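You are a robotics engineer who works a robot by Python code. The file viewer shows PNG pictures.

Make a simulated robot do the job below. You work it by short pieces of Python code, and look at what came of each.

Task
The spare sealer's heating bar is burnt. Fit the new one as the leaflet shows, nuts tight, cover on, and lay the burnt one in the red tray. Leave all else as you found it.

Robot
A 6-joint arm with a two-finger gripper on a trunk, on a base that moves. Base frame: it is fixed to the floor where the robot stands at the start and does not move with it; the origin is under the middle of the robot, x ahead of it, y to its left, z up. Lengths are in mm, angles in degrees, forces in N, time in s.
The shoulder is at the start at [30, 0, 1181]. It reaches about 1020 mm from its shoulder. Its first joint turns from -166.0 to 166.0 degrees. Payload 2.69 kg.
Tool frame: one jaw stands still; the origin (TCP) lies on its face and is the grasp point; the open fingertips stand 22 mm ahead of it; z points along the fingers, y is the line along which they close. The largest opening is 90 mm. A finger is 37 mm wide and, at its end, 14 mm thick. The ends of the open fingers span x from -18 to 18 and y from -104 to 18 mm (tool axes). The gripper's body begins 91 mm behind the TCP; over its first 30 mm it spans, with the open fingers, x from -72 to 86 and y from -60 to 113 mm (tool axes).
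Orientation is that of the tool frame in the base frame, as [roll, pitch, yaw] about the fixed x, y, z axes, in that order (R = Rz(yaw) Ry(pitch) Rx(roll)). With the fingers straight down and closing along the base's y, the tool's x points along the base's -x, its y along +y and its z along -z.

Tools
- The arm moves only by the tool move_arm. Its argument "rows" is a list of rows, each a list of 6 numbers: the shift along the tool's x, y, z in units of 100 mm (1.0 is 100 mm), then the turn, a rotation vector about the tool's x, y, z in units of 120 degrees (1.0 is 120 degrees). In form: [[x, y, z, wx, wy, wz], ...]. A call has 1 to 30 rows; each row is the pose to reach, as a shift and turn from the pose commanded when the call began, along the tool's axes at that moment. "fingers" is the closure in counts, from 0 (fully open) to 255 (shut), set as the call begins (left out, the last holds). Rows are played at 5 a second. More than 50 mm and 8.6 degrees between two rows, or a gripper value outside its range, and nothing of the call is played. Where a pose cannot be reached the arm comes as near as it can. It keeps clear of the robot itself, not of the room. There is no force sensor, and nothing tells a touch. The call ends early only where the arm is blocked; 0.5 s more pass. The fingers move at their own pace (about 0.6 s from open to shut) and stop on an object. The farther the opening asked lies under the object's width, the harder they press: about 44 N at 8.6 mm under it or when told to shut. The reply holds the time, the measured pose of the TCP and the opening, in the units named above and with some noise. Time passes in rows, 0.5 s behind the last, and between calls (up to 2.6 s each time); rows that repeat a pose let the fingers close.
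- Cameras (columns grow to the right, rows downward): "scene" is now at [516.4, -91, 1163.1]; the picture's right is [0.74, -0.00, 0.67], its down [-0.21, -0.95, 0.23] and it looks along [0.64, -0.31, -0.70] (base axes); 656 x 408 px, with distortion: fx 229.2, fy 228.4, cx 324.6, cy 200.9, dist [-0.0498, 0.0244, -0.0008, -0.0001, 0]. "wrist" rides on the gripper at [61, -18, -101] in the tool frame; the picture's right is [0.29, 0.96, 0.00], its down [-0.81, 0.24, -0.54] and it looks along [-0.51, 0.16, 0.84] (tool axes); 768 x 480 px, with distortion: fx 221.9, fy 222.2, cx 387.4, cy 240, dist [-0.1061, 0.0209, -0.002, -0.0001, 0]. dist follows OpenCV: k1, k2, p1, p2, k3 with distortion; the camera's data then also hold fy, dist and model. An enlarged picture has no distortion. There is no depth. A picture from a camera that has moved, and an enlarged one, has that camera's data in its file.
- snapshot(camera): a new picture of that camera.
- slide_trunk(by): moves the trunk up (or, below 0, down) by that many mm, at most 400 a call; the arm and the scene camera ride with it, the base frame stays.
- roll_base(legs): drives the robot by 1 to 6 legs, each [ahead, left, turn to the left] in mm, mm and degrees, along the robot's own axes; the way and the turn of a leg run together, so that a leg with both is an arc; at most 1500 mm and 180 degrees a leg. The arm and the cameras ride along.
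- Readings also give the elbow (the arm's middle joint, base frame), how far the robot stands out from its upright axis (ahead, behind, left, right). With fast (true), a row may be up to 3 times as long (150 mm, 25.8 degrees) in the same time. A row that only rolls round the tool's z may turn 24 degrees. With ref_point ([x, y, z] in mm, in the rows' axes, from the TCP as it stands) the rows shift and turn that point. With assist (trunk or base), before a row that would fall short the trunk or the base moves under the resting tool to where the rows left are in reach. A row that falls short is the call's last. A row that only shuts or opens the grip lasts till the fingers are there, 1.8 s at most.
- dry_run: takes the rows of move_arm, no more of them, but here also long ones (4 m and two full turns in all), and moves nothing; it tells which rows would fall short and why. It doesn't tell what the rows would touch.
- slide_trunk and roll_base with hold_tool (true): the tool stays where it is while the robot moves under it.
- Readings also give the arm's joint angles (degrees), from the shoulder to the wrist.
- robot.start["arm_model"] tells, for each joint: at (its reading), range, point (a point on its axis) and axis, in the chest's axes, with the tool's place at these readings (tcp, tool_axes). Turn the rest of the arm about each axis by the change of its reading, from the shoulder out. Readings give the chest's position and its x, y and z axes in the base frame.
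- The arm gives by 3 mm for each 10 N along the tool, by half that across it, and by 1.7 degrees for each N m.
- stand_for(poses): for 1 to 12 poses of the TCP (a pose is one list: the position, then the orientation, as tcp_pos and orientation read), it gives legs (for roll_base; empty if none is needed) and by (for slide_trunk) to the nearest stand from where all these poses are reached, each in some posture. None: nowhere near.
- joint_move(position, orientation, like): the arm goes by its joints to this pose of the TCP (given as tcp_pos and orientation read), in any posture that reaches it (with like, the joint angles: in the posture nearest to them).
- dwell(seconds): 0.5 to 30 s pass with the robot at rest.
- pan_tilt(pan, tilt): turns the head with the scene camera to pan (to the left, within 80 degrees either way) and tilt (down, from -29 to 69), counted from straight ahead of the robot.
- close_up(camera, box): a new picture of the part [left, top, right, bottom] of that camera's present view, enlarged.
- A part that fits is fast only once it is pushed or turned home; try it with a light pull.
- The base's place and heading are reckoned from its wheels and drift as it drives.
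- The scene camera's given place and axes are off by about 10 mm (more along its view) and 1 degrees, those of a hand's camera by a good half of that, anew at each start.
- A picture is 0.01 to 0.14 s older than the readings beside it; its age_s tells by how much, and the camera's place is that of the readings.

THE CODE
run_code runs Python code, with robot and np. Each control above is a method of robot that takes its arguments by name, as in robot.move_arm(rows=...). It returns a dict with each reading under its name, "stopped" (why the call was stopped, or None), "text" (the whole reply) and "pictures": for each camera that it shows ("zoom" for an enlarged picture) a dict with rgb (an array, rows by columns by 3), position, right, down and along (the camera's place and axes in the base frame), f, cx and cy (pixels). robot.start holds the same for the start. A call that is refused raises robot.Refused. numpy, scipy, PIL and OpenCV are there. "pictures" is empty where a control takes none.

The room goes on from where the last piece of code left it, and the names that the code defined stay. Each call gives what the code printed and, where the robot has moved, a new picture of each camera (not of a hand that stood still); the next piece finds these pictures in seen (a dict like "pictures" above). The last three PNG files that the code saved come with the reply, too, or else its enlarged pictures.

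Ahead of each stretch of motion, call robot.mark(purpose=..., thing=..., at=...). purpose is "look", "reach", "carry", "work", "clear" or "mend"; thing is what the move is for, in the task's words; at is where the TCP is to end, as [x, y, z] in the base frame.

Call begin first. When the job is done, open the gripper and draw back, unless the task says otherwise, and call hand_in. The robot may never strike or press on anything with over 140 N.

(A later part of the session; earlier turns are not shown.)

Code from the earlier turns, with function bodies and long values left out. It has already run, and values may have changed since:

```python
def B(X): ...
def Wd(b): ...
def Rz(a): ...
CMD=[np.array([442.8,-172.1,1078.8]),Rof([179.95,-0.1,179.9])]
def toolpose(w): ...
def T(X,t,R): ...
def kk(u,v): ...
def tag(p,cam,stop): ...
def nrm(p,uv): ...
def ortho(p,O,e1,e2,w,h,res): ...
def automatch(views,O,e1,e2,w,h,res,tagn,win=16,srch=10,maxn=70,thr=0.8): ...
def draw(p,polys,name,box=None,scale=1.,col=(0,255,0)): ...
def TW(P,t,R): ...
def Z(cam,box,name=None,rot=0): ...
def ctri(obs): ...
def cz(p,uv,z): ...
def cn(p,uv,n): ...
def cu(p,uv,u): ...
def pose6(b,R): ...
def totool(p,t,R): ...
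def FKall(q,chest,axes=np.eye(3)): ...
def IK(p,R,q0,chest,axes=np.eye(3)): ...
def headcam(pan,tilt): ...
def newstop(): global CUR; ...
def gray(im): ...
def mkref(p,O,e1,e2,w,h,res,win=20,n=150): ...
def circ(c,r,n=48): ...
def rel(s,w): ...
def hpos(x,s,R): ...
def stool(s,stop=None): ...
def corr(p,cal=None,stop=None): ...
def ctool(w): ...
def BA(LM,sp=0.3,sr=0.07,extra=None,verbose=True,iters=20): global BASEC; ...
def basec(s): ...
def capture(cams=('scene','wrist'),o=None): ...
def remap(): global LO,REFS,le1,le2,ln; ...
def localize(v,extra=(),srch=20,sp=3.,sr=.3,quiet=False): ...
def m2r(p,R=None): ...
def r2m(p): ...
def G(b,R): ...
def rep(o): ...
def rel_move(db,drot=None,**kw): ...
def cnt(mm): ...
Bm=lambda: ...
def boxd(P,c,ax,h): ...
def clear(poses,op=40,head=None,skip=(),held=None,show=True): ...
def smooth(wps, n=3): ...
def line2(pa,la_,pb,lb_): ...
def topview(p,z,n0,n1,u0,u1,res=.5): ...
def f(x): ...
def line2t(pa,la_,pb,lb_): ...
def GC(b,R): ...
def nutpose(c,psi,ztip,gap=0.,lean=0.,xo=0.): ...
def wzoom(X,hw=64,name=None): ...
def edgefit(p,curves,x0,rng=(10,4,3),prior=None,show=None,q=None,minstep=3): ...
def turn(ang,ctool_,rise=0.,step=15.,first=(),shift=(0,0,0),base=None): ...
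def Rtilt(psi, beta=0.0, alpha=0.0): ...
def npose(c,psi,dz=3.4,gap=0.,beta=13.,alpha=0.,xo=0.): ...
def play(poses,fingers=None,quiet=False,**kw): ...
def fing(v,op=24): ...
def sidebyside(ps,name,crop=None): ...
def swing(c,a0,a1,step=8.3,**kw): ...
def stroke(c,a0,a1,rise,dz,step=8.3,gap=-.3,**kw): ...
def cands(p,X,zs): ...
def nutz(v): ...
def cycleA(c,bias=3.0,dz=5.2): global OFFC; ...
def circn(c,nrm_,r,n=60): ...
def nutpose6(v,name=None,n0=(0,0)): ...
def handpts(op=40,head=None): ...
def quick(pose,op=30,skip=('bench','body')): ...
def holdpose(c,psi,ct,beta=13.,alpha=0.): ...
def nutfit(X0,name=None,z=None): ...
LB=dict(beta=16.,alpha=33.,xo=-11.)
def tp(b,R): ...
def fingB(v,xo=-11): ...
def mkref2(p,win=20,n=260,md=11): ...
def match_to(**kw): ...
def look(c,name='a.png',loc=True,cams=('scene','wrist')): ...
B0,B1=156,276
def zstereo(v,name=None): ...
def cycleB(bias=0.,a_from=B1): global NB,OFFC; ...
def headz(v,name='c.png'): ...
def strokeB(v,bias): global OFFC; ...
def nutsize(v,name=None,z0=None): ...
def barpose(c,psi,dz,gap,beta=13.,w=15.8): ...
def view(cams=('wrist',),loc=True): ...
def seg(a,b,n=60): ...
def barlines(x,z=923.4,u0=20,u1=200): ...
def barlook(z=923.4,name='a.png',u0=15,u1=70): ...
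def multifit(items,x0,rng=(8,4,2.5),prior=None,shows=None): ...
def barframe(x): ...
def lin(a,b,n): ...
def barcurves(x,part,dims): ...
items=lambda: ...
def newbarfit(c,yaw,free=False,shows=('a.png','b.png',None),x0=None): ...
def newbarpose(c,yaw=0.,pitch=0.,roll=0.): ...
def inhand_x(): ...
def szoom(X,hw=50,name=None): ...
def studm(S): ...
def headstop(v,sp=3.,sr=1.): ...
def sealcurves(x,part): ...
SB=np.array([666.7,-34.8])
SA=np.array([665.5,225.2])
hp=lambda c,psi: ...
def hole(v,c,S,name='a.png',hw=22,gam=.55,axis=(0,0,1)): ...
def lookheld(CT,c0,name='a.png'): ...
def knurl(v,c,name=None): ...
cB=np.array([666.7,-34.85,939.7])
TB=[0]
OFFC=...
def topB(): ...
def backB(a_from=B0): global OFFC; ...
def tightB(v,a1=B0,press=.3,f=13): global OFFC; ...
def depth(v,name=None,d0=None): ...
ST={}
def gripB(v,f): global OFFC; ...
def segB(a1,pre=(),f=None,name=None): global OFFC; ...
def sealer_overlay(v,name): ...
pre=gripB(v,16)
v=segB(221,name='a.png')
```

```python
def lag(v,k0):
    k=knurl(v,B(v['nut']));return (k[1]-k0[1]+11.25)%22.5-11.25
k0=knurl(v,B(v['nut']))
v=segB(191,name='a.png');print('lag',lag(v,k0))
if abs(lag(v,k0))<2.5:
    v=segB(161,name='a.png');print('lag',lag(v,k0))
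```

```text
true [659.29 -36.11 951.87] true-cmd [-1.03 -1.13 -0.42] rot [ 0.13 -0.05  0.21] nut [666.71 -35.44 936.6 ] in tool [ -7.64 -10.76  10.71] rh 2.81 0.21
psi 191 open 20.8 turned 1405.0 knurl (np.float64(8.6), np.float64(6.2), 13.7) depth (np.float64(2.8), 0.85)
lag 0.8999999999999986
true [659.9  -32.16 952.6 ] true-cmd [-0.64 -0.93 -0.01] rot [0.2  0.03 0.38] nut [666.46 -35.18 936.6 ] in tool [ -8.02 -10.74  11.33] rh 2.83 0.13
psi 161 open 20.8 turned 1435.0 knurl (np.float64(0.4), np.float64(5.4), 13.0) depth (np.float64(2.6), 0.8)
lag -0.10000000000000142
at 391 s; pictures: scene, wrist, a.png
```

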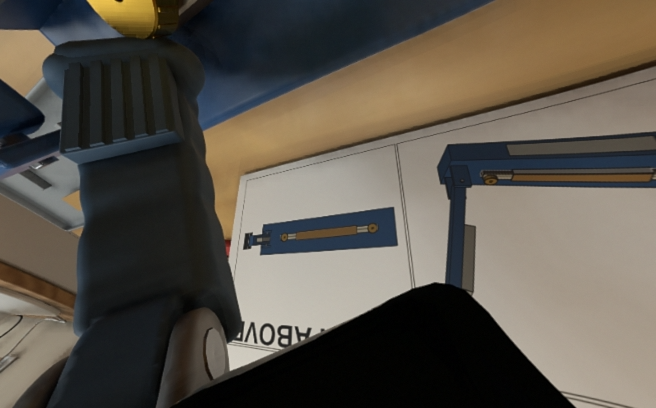

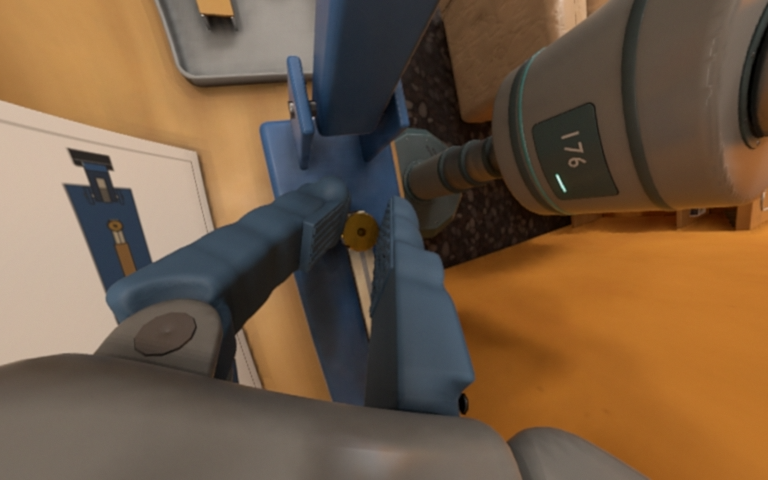

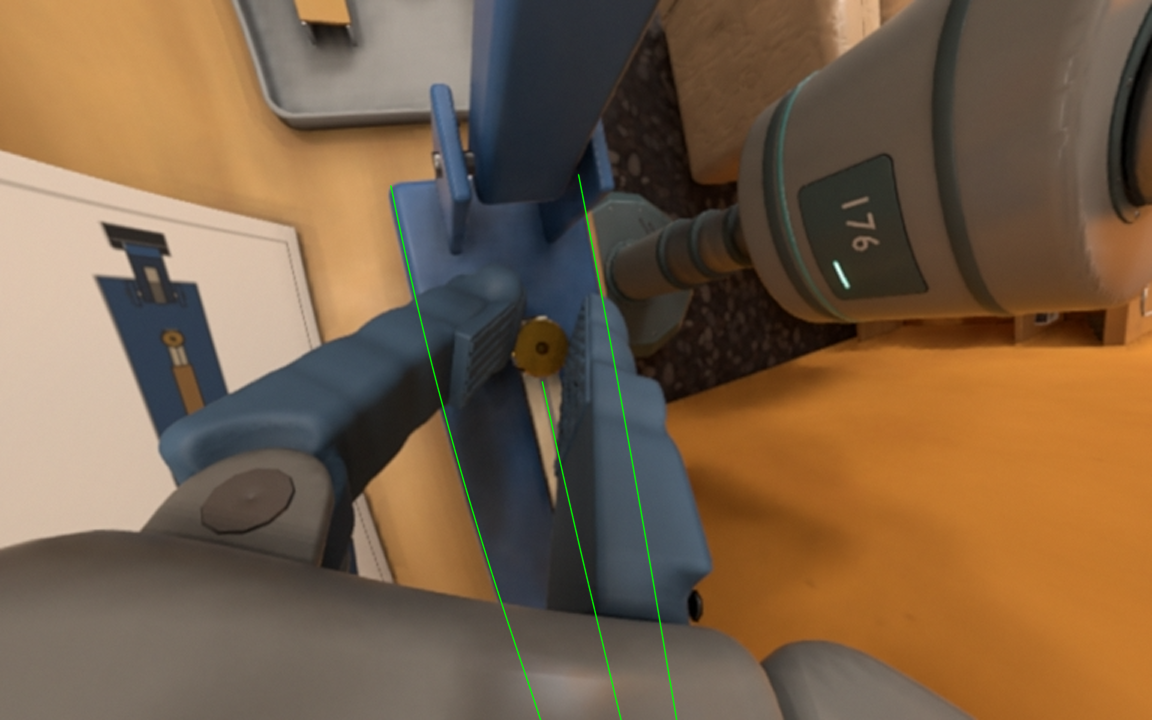

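```python
def backB2(a_from,a_to,o_to):
    global OFFC
    c=np.r_[cB[0]-.1,cB[1]-.1,topB()];dz=3.5
    robot.mark(purpose='reach',thing='nut at the hinge end',at=list(npose(c,a_to,dz,0,**LB)[0]))
    r=play([rel_move([0,0,.4])]*2,fingers=cnt(25.5),quiet=True)
    OFFC=np.array([-.7,-1.1,-.2])
    pp=[npose(c,a_from,dz-1.8,1.5,**LB),npose(c,a_from+2,dz-2.5,3,**LB)]
    A=np.linspace(a_from+2,a_to-9,int(np.ceil((a_to-11-a_from)/8.3))+1)[1:]
    for a in A:
        s=(a-a_from)/(a_to-a_from);OFFC=(1-s)*np.array([-.7,-1.1,-.2])+s*np.array(o_to);pp.append(npose(c,a,dz-2.5,3,**LB))
    OFFC=np.array(o_to);pp+=[npose(c,a_to-2.5,dz-.8,1.8,**LB),npose(c,a_to,dz,.8,**LB)]
    r=play(pp,fingers=cnt(32.5),quiet=True)
    v=look(c,None);print('open',r['opening'],'knurl',knurl(v,B(v['nut'])),'depth',depth(v));return v
def gripB2(v,a):
    global OFFC
    xo,gap,d,off=fingB(v);c=B(v['nut']);dz=3.6
    robot.mark(purpose='work',thing='nut at the hinge end',at=list(npose(c,B0,dz,0,**LB)[0]))
    o1=.5*off+.5*np.array([-1.4,-.9,0.]);ST.update(c=c,o1=o1,a=a,dz=dz);OFFC=o1
    p1=npose(c,a,dz,-.3,**LB);return [p1,p1,p1]
def segB(a1,pre=(),f=None,name=None):
    global OFFC
    a0=ST['a'];pp=list(pre);n=int(np.ceil((a0-a1)/8.3-1e-6))
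    for a in np.linspace(a0,a1,n+1)[1:]:
        s=np.clip((236-a)/80,0,1);OFFC=(1-s)*ST['o1']+s*np.array([-.7,-1.,-.2]);pp.append(npose(ST['c']-[0,0,.1],a,ST['dz'],-.9,**LB))
    r=play(pp,fingers=None if f is None else cnt(f),quiet=True);TB[0]+=a0-a1;ST['a']=a1
    v=look(np.r_[ST['c'][:2],topB()],None);print('psi',a1,'open',r['opening'],'turned',TB[0],'knurl',knurl(v,B(v['nut'])),'depth',depth(v))
    if name: sealer_overlay(v,name)
    return v
v=backB2(161,236,[-1.2,-1.1,0.])
pre=gripB2(v,236)
v=segB(228,pre,15);k0=knurl(v,B(v['nut']))
v=segB(212,name='a.png');print('lag',lag(v,k0))
```

```text
true [663.57 -44.4  950.28] true-cmd [ 0.62 -2.75 -2.49] rot [ 0.12 -0.14 -0.06] nut [667.14 -35.27 936.6 ] in tool [ -9.28 -11.99   7.29] rh 2.82 0.07
open 31.7 knurl (np.float64(0.0), np.float64(20.5), 13.6) depth (np.float64(2.5), 1.06)
low tip [656.94 -47.12 922.44] bulb [680.   -19.63 930.75] xo -10.92 gap 0.27
true [663.06 -42.6  951.45] true-cmd [ 0.21 -3.32 -2.25] rot [-0.18 -0.11 -0.05] nut [666.81 -34.59 936.6 ] in tool [-10.29 -11.18   8.24] rh 2.83 0.21
psi 228 open 23.0 turned 1443.0 knurl (np.float64(15.1), np.float64(21.1), 16.0) depth (np.float64(2.6), 0.99)
true [660.94 -42.35 949.5 ] true-cmd [-0.56 -4.42 -4.  ] rot [ 0.34 -0.51  0.16] nut [667.19 -35.35 936.6 ] in tool [ -9.26 -11.14   6.67] rh 2.79 0.22
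psi 212 open 23.0 turned 1459.0 knurl (np.float64(22.2), np.float64(21.4), 12.9) depth (np.float64(2.9), 0.9)
lag 0.29999999999999716
at 396 s; pictures: scene, wrist, a.png
```

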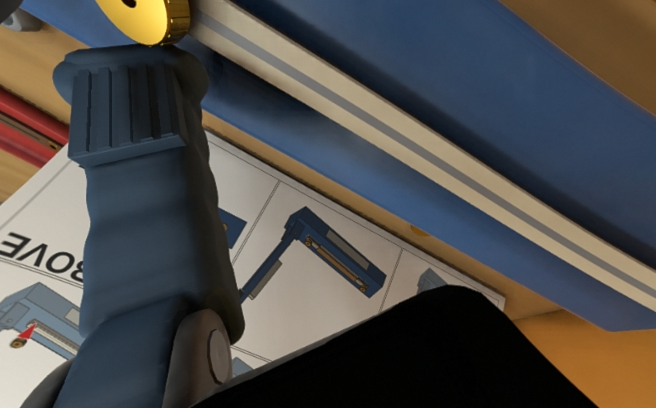

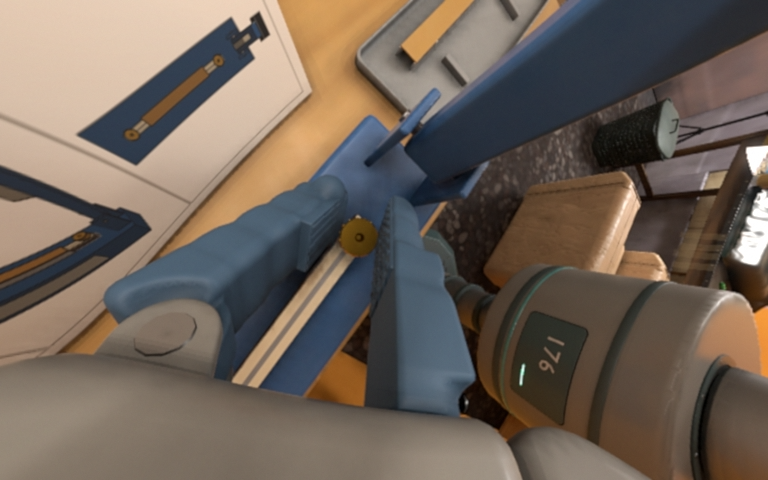

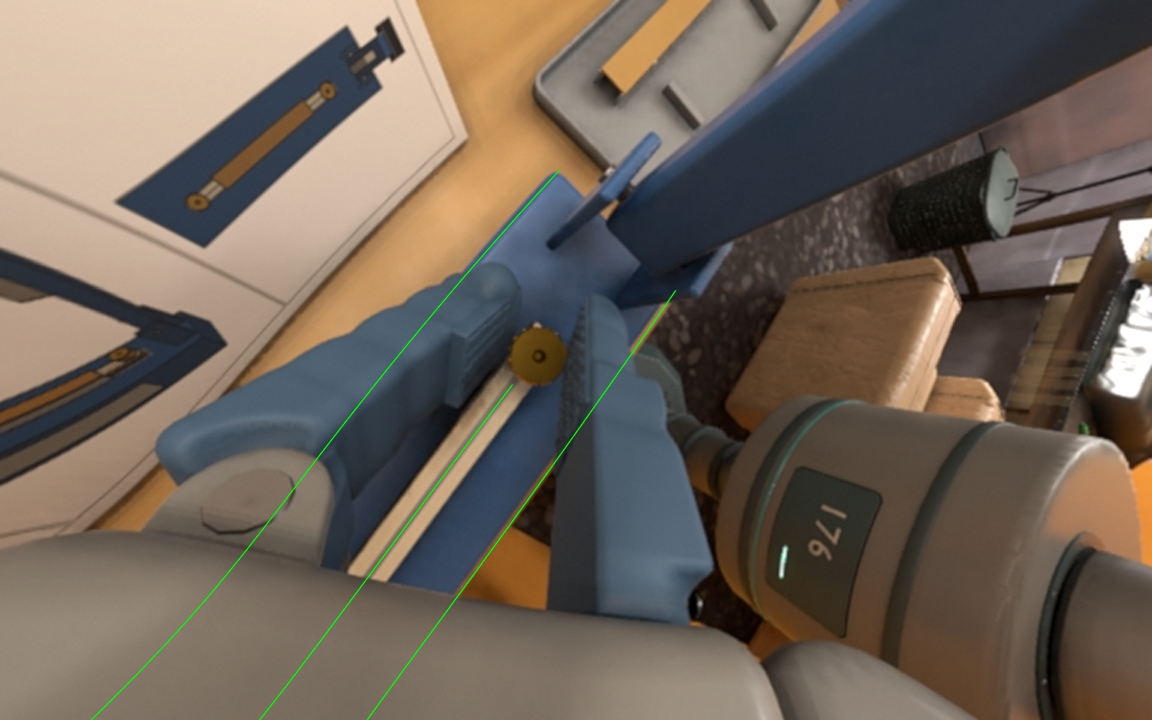

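```python
CTB=np.array([-10.2,-11.16,8.1])
def turnseg(ang,CT,c,name=None,f=None,shift=(0,0,0)):
    n=int(np.ceil(abs(ang)/8.3));p0,R0=CMD[0].copy(),CMD[1].copy();cc=p0+R0@CT
    pp=[(cc+Rz(a)@(p0-cc)+Wd(shift)*a/ang,Rz(a)@R0) for a in np.linspace(0,ang,n+1)[1:]]
    r=play(pp,fingers=None if f is None else cnt(f),quiet=True)
    v=look(c,None);print('open',r['opening'],'knurl',knurl(v,B(v['nut'])),'depth',depth(v))
    if name: sealer_overlay(v,name)
    return v
c=np.array([666.7,-34.9,936.6]);a=212
for i in range(3):
    v=turnseg(-16,CTB,c,'a.png');a-=16;TB[0]+=16;print('psi',a,'lag',lag(v,k0))
    if abs(lag(v,k0))>2: break
```

```text
true [659.25 -40.02 951.75] true-cmd [-0.62 -3.95 -1.75] rot [0.32 0.08 0.45] nut [666.48 -35.11 936.6 ] in tool [-10.42 -11.11   8.58] rh 2.82 0.25
open 23.0 knurl (np.float64(6.6), np.float64(21.4), 15.7) depth (np.float64(2.9), 0.8)
psi 196 lag 0.3999999999999986
true [658.44 -38.09 952.06] true-cmd [-0.37 -4.27 -1.44] rot [0.21 0.31 0.73] nut [666.61 -35.51 936.6 ] in tool [-10.43 -11.16   8.88] rh 2.82 0.2
open 23.0 knurl (np.float64(13.7), np.float64(21.8), 13.7) depth (np.float64(2.6), 0.74)
psi 180 lag 0.6999999999999993
true [657.83 -35.28 951.58] true-cmd [-0.59 -3.91 -1.91] rot [-0.1  -0.08  0.29] nut [666.44 -35.54 936.6 ] in tool [ -9.93 -11.15   8.69] rh 2.83 0.13
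open 23.0 knurl (np.float64(-0.1), np.float64(2.0), 14.5) depth (np.float64(2.7), 0.8)
psi 164 lag 3.5
at 399 s; pictures: scene, wrist, a.png
```

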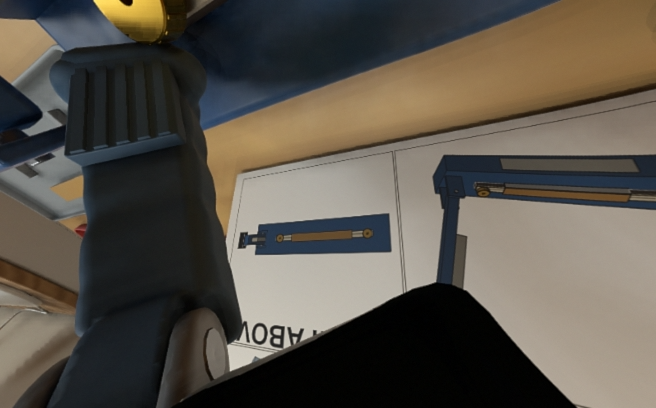

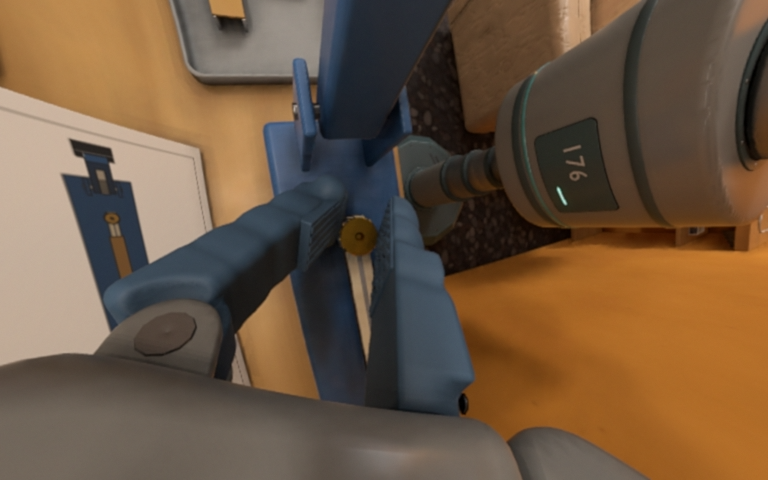

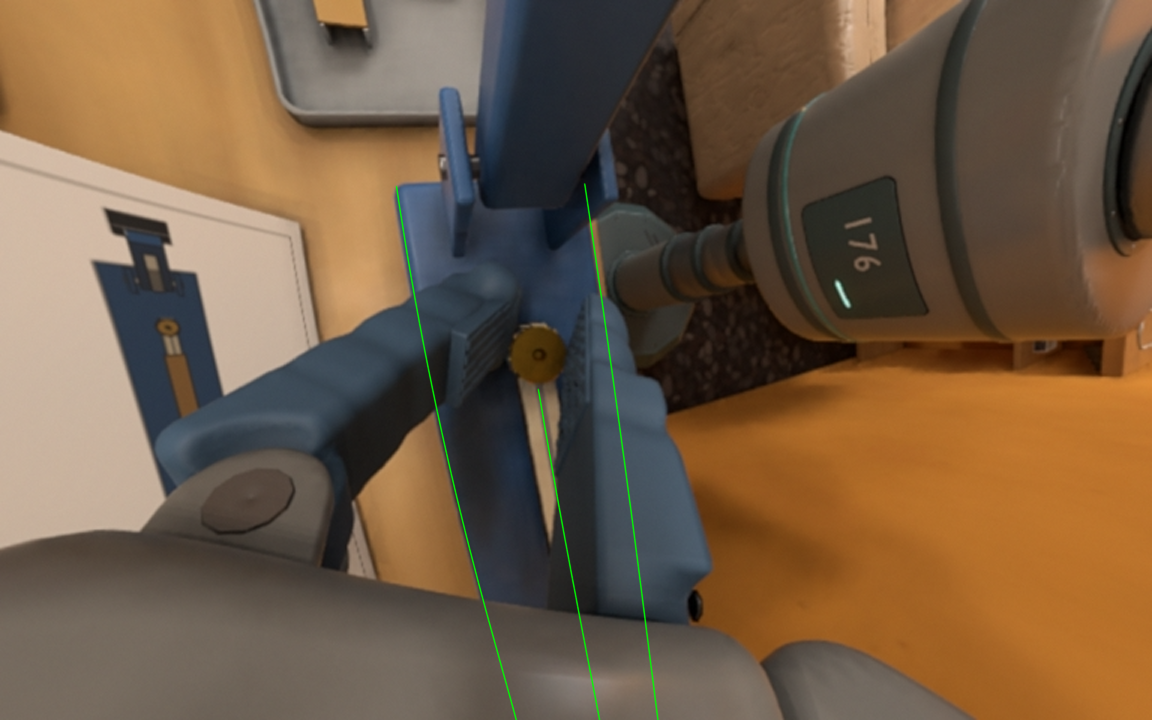

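```python
v=turnseg(-8,CTB,c,'a.png',f=12);a-=8;TB[0]+=8;print('psi',a,'lag',lag(v,k0))
p,im=hole(v,B(v['nut']),SB,'b.png',22)
```

```text
true [658.62 -33.03 952.33] true-cmd [ 0.14 -2.9  -1.17] rot [0.06 0.14 0.42] nut [666.46 -34.98 936.6 ] in tool [ -9.7  -11.12   9.74] rh 2.82 0.16
open 22.5 knurl (np.float64(18.9), np.float64(6.3), 14.8) depth (np.float64(2.7), 0.81)
psi 156 lag 7.699999999999999
at 399 s; pictures: scene, wrist, a.png, b.png
```

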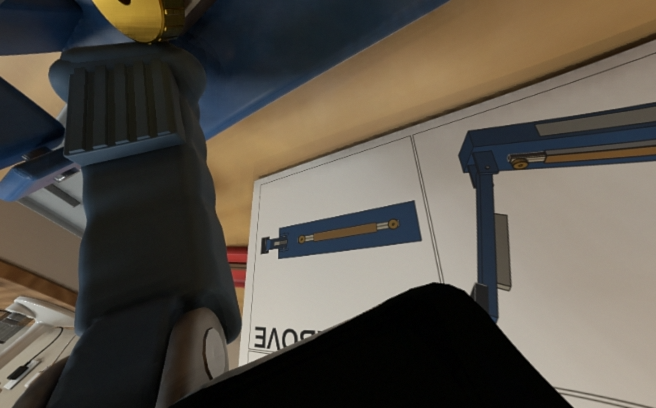

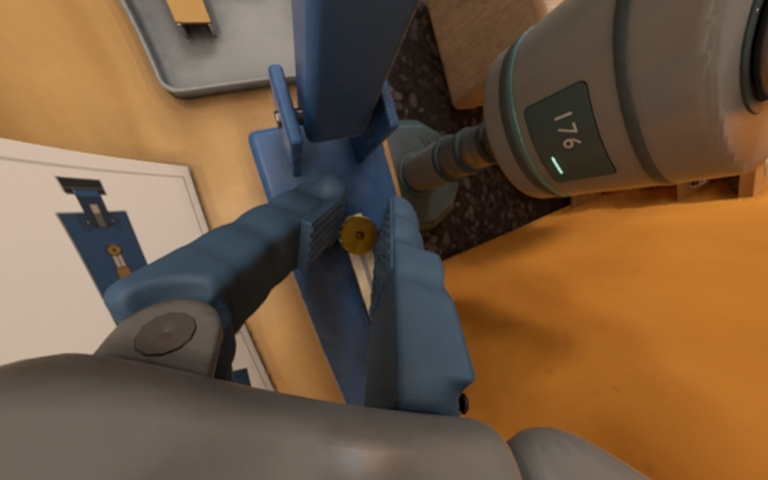

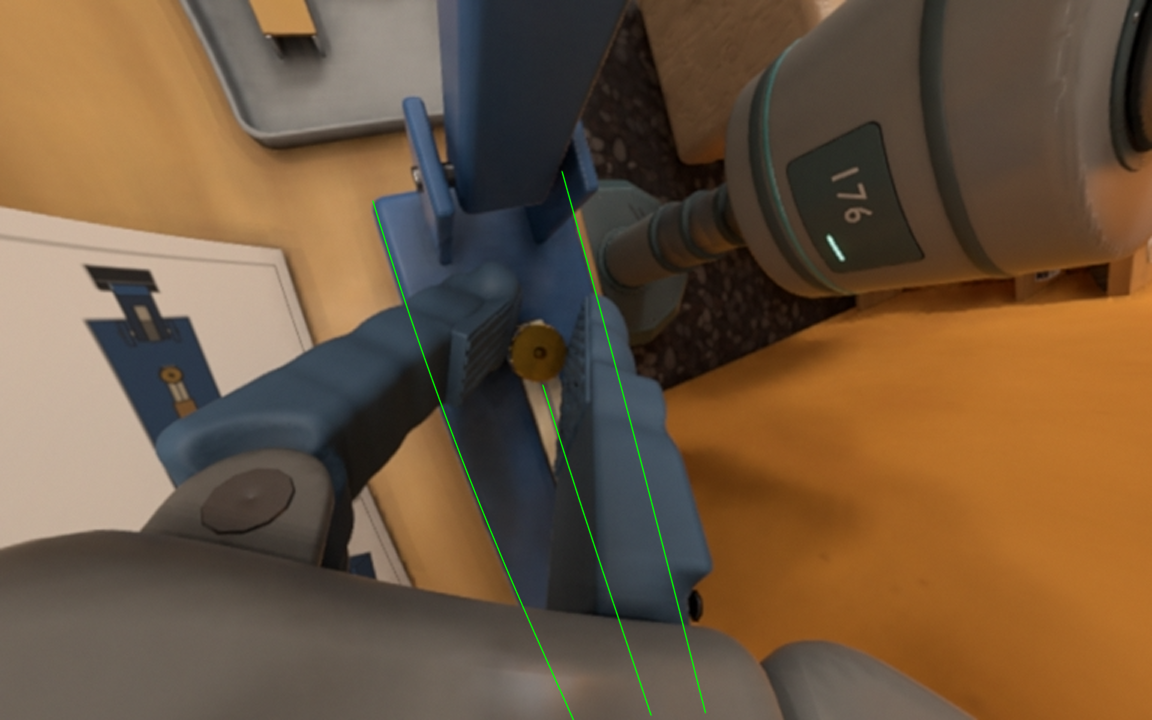

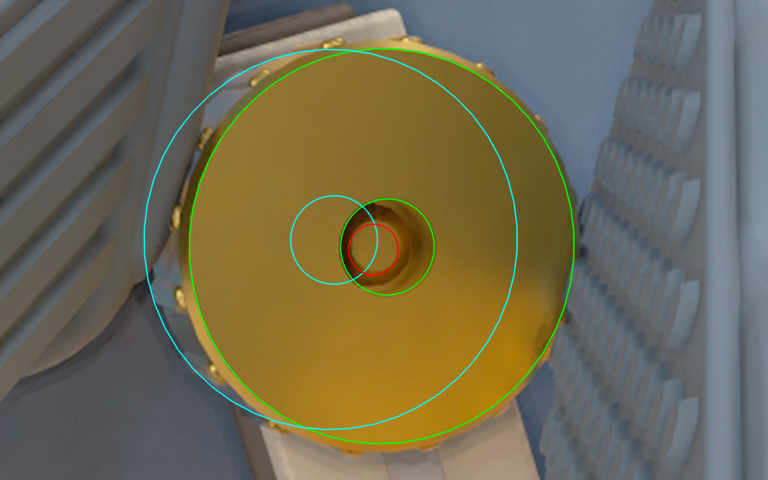

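```python
def backB3(a_from,a_to,o_from,o_to,dz=4.):
    global OFFC
    c=np.array([666.6,-35.,936.6])
    robot.mark(purpose='reach',thing='nut at the hinge end',at=list(npose(c,a_to,dz,0,**LB)[0]))
    r=play([rel_move([0,0,.4])]*2,fingers=cnt(26),quiet=True)
    OFFC=np.array(o_from)
    pp=[npose(c,a_from,dz-1.8,1.5,**LB),npose(c,a_from+2,dz-2.5,3,**LB)]
    A=np.linspace(a_from+2,a_to-9,int(np.ceil((a_to-11-a_from)/8.3))+1)[1:]
    for a in A:
        s=(a-a_from)/(a_to-a_from);OFFC=(1-s)*np.array(o_from)+s*np.array(o_to);pp.append(npose(c,a,dz-2.5,3,**LB))
    OFFC=np.array(o_to);pp+=[npose(c,a_to-2.5,dz-.8,1.8,**LB),npose(c,a_to,dz,.8,**LB)]
    r=play(pp,fingers=cnt(32.5),quiet=True)
    v=look(c,None);print('open',r['opening'],'knurl',knurl(v,B(v['nut'])),'depth',depth(v));return v
v=backB3(156,228,[0,-2.5,-1.],[0,-2.2,-1.],4.5);a=228
xo,gap,d,off=fingB(v);print(xo,gap,d,off)
```

```text
true [659.85 -43.28 952.4 ] true-cmd [-0.71 -3.25 -0.36] rot [ 0.09  0.34 -0.13] nut [666.34 -36.26 936.6 ] in tool [ -8.43 -12.91  10.17] rh 2.84 0.14
open 32.2 knurl (np.float64(19.0), np.float64(2.5), 15.8) depth (np.float64(2.6), 1.01)
low tip [652.65 -45.05 924.63] bulb [679.96 -21.56 933.17] xo -10.05 gap 1.21
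-10.053873934956805 1.2137097311053466 3.4281887274172504 [-0.71 -3.25 -0.36]
at 403 s; pictures: scene, wrist, 3048_zoom.png, 3050_zoom.png, 3052_zoom.png
```

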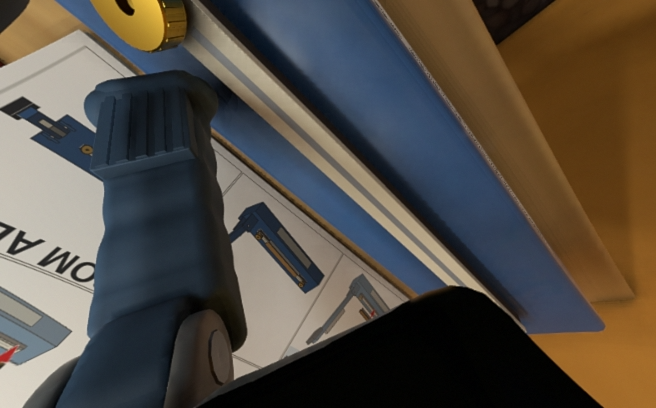

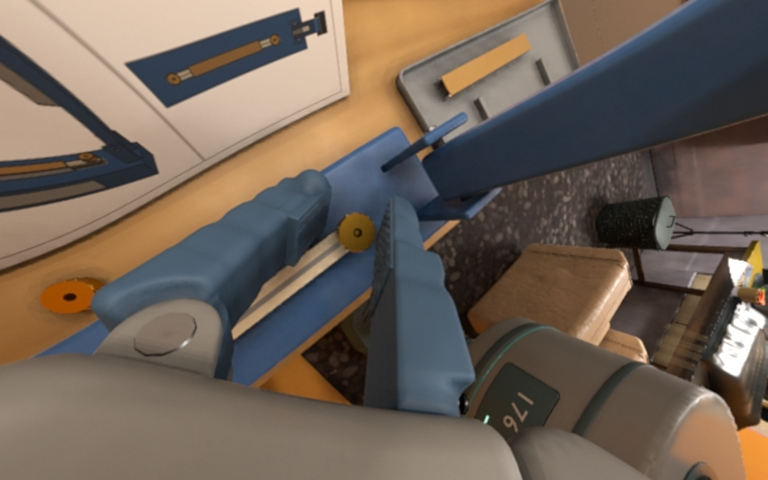

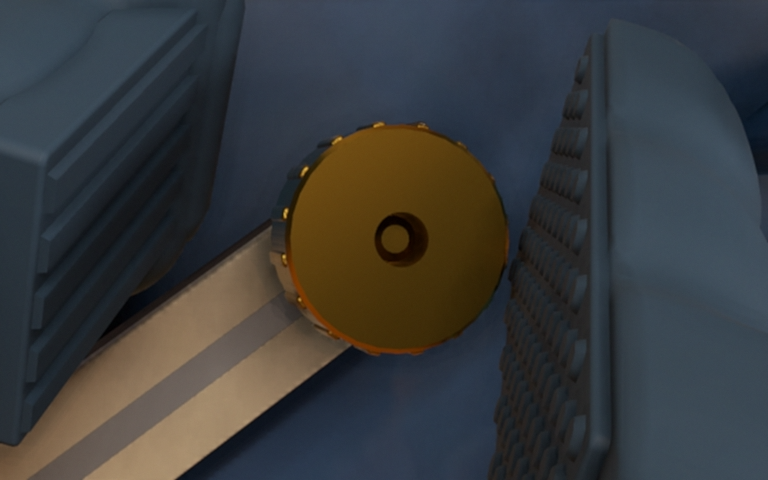

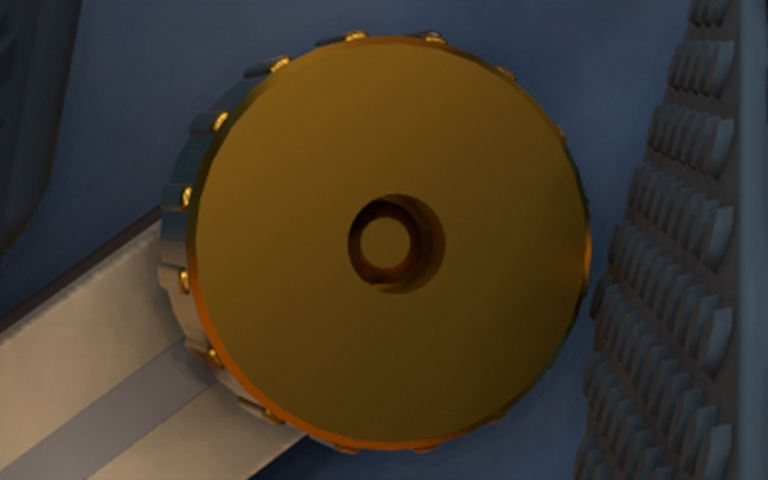

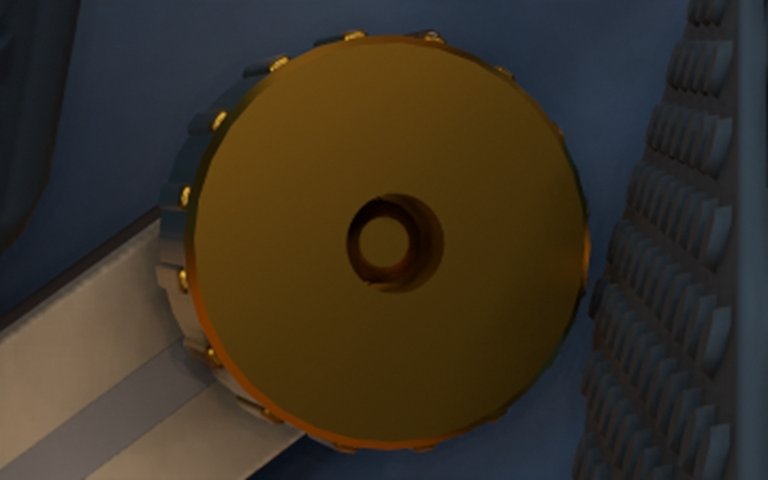

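```python
t,R=ctool(v['w']);yh=R[:,1]*[1,1,0];yh/=np.linalg.norm(yh)
d=-1.9*yh+[0,0,-1.2];CTB=T(v['nut'],t+d,R);print(CTB);c=B(v['nut'])
robot.mark(purpose='work',thing='nut at the hinge end',at=list(npose(c,190,4.5,0,**LB)[0]))
p1=(CMD[0]+d,CMD[1].copy());cc=p1[0]+p1[1]@CTB
r=play([p1,p1,p1]+[(cc+Rz(b)@(p1[0]-cc),Rz(b)@p1[1]) for b in (-3,-9)],fingers=cnt(10),quiet=True);a-=9
v=look(c,None);k0=knurl(v,B(v['nut']));print('psi',a,'open',r['opening'],'knurl',k0)
v=turnseg(-9,CTB,c,'a.png');a-=9;print('psi',a,'lag',lag(v,k0))
```

```text
[ -8.03 -10.78   9.57]
true [660.62 -39.76 950.75] true-cmd [-0.56 -1.8  -0.82] rot [-0.05 -0.08  0.31] nut [666.38 -34.89 936.6 ] in tool [ -7.83 -10.49   9.26] rh 2.82 0.18
psi 219 open 20.8 knurl (np.float64(10.8), np.float64(2.8), 12.4)
true [659.72 -38.89 949.94] true-cmd [-0.76 -1.91 -1.63] rot [ 0.19 -0.51  0.5 ] nut [666.46 -34.77 936.6 ] in tool [ -7.42 -10.54   8.59] rh 2.81 0.15
open 20.8 knurl (np.float64(2.0), np.float64(2.9), 12.7) depth (np.float64(2.7), 0.9)
psi 210 lag 0.09999999999999964
at 405 s; pictures: scene, wrist, a.png
```

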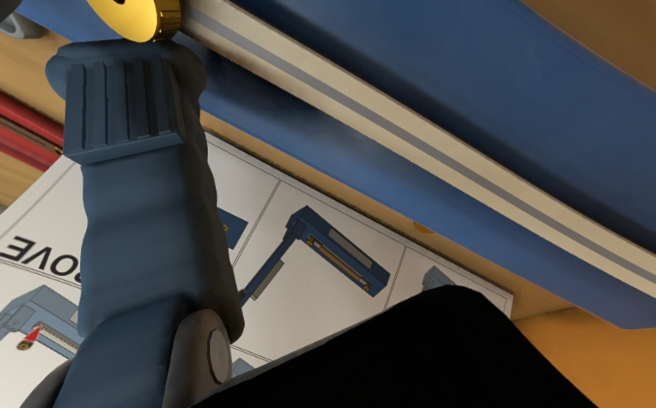

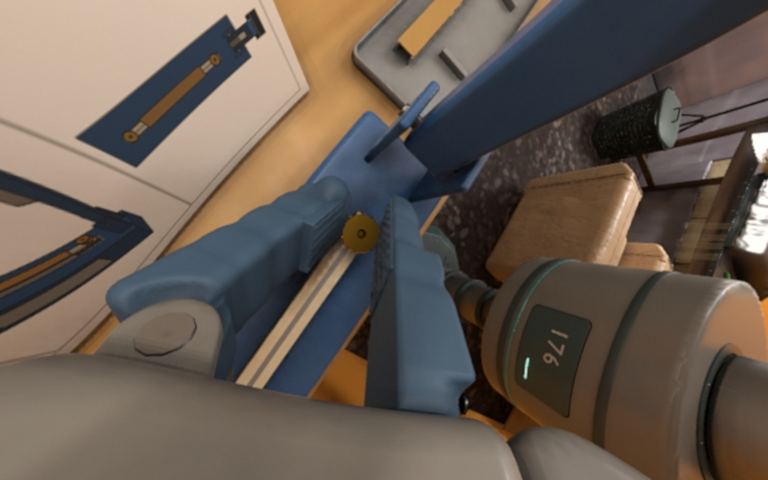

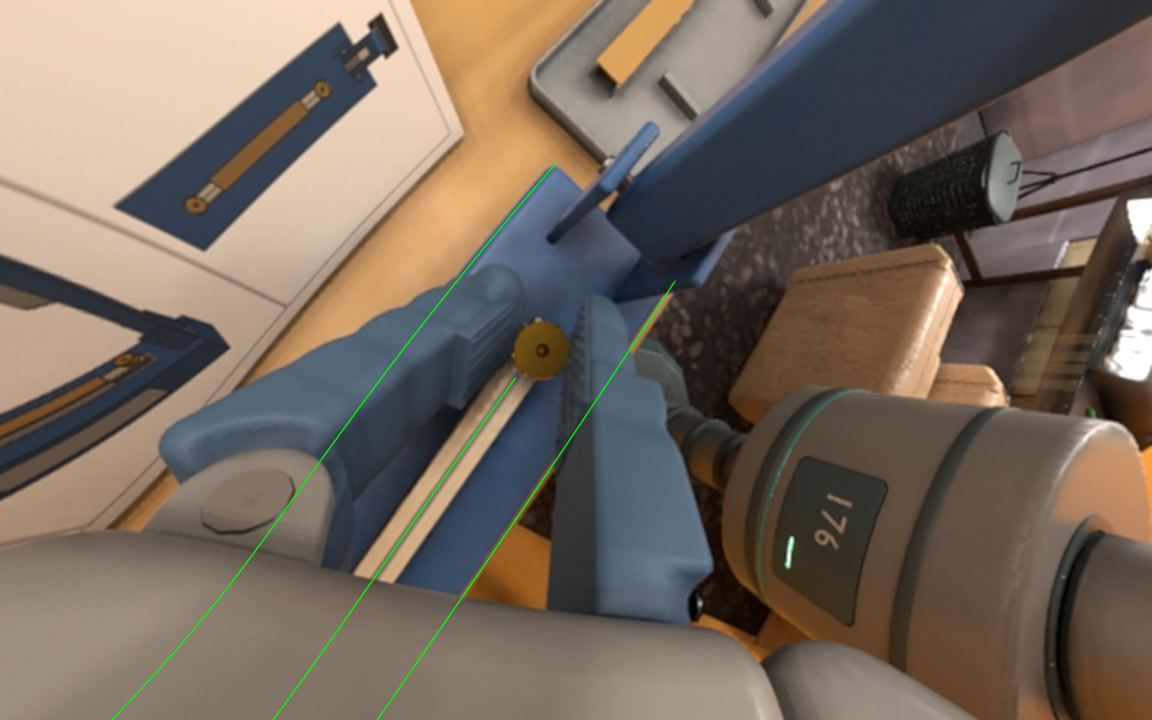

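```python
def syaw(v,S=None,part=(25,85),name=None):
    S=SB if S is None else S
    F=lambda x,a,b,z:np.array([Wd([S[0]+x[1]+a*np.cos(np.radians(x[0]))-bb*np.sin(np.radians(x[0])),S[1]+a*np.sin(np.radians(x[0]))+bb*np.cos(np.radians(x[0])),z]) for bb in np.linspace(*b,40)])
    x,e,n=edgefit(v['w'],lambda x:[F(x,-1.72,part,923.4),F(x,1.72,part,923.4),F(x,45,(-78,-35),908.)],[.3,0],rng=(9,5,3),prior=[3,2],show=name)
    return x.round(2),round(e,2),n
print(syaw(v))
for i in range(3):
    v=turnseg(-9,CTB,c,'a.png');a-=9;y=syaw(v);print('psi',a,'lag',lag(v,k0),'sealer',y)
    if abs(lag(v,k0))>2 or abs(y[0][0]-.3)>1.2: break
```

```text
(array([1.14, 0.29]), 0.98, 120)
true [659.56 -38.5  949.38] true-cmd [-0.38 -2.62 -2.18] rot [-0.05 -0.58  0.56] nut [667.01 -35.48 936.6 ] in tool [ -7.11 -10.56   8.11] rh 2.8 0.15
open 20.8 knurl (np.float64(16.0), np.float64(3.4), 11.1) depth (np.float64(2.8), 0.88)
psi 201 lag 0.5999999999999996 sealer (array([1.23, 0.74]), 0.78, 120)
true [659.26 -37.59 950.81] true-cmd [-0.32 -2.86 -0.75] rot [ 0.07 -0.21  0.79] nut [666.66 -35.8  936.6 ] in tool [ -7.84 -10.53   9.35] rh 2.81 0.29
open 20.8 knurl (np.float64(7.6), np.float64(3.6), 13.8) depth (np.float64(2.9), 0.82)
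psi 192 lag 0.8000000000000007 sealer (array([1.3 , 0.46]), 0.69, 120)
true [659.   -36.54 950.83] true-cmd [-0.41 -3.02 -0.73] rot [ 0.06 -0.09  0.72] nut [666.54 -35.94 936.6 ] in tool [ -7.85 -10.52   9.35] rh 2.82 0.28
open 20.8 knurl (np.float64(21.1), np.float64(3.8), 13.1) depth (np.float64(2.7), 0.78)
psi 183 lag 1.0 sealer (array([1.47, 0.38]), 0.88, 120)
at 407 s; pictures: scene, wrist, a.png
```

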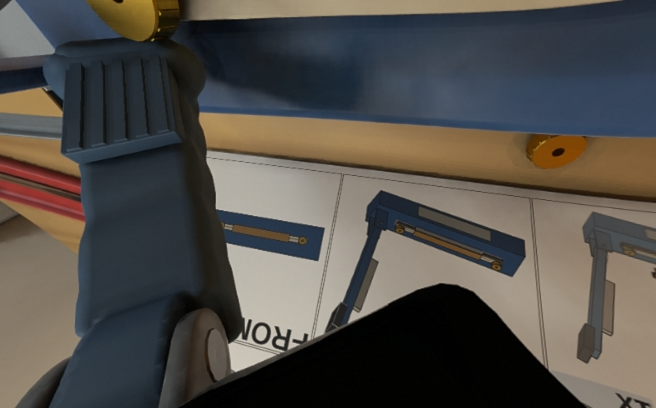

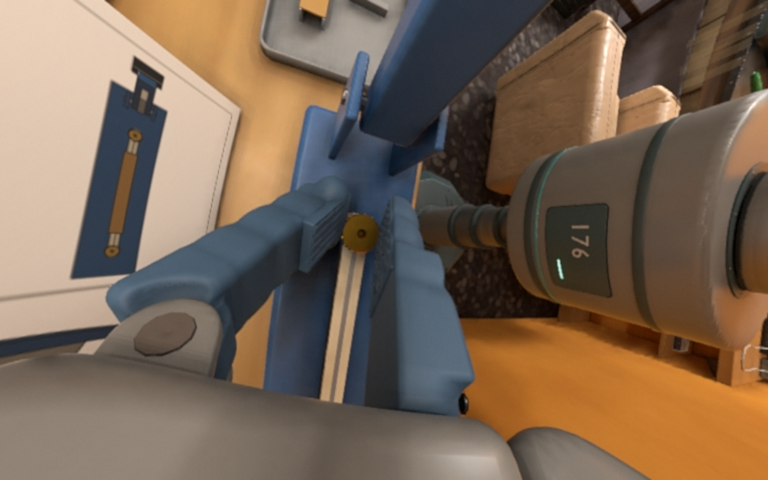

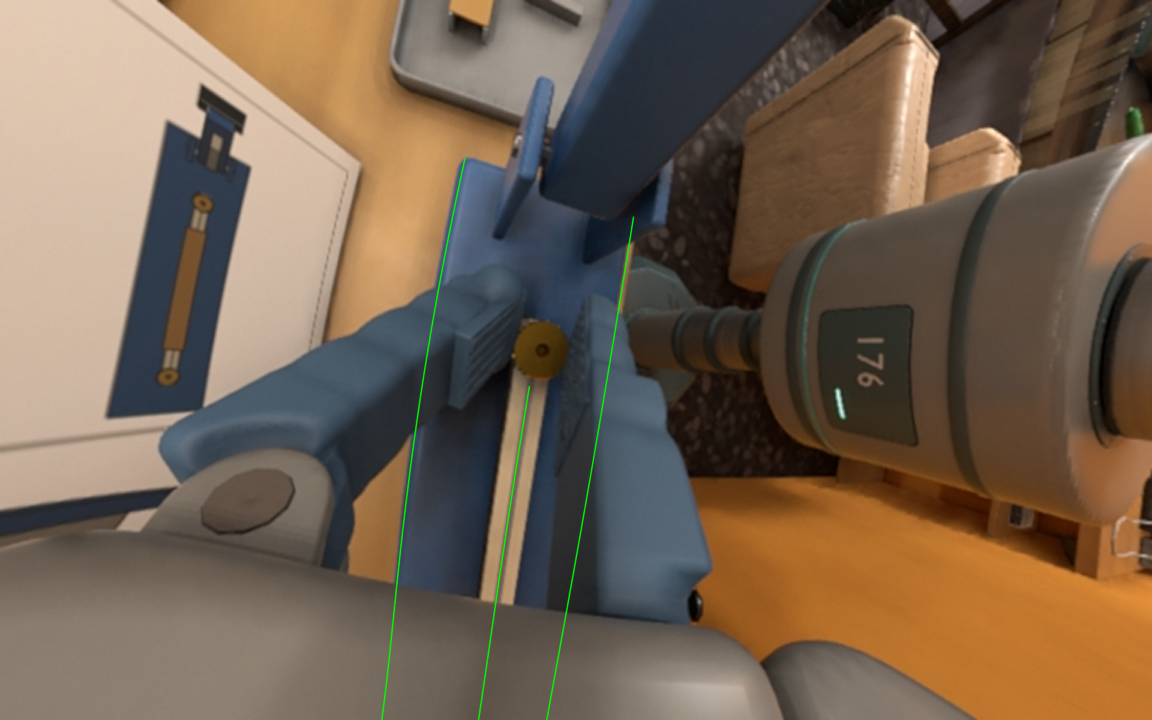

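```python
for i in range(3):
    v=turnseg(-9,CTB,c,'a.png');a-=9;y=syaw(v);print('psi',a,'lag',lag(v,k0),'sealer',y)
    if abs(lag(v,k0))>3 or y[0][0]<-.3: break
```

```text
true [658.91 -34.45 950.94] true-cmd [-0.51 -2.14 -0.62] rot [ 0.05 -0.15  0.75] nut [666.43 -35.04 936.6 ] in tool [ -7.9  -10.51   9.46] rh 2.83 0.21
open 20.8 knurl (np.float64(12.3), np.float64(3.9), 11.1) depth (np.float64(2.7), 0.76)
psi 174 lag 1.0999999999999996 sealer (array([1.33, 0.3 ]), 1.04, 120)
true [659.32 -33.38 951.02] true-cmd [-0.31 -2.26 -0.54] rot [0.12 0.01 0.96] nut [666.59 -35.12 936.6 ] in tool [ -7.9  -10.52   9.53] rh 2.83 0.22
open 20.8 knurl (np.float64(3.5), np.float64(3.9), 12.0) depth (np.float64(2.6), 0.79)
psi 165 lag 1.0999999999999996 sealer (array([1.71, 0.22]), 0.87, 101)
true [659.68 -32.44 951.05] true-cmd [-0.34 -2.47 -0.52] rot [0.17 0.04 0.55] nut [666.53 -35.42 936.6 ] in tool [ -7.84 -10.54   9.59] rh 2.82 0.18
open 20.8 knurl (np.float64(17.0), np.float64(4.3), 12.1) depth (np.float64(2.5), 0.82)
psi 156 lag 1.5 sealer (array([0.95, 0.83]), 0.33, 75)
at 410 s; pictures: scene, wrist, a.png
```

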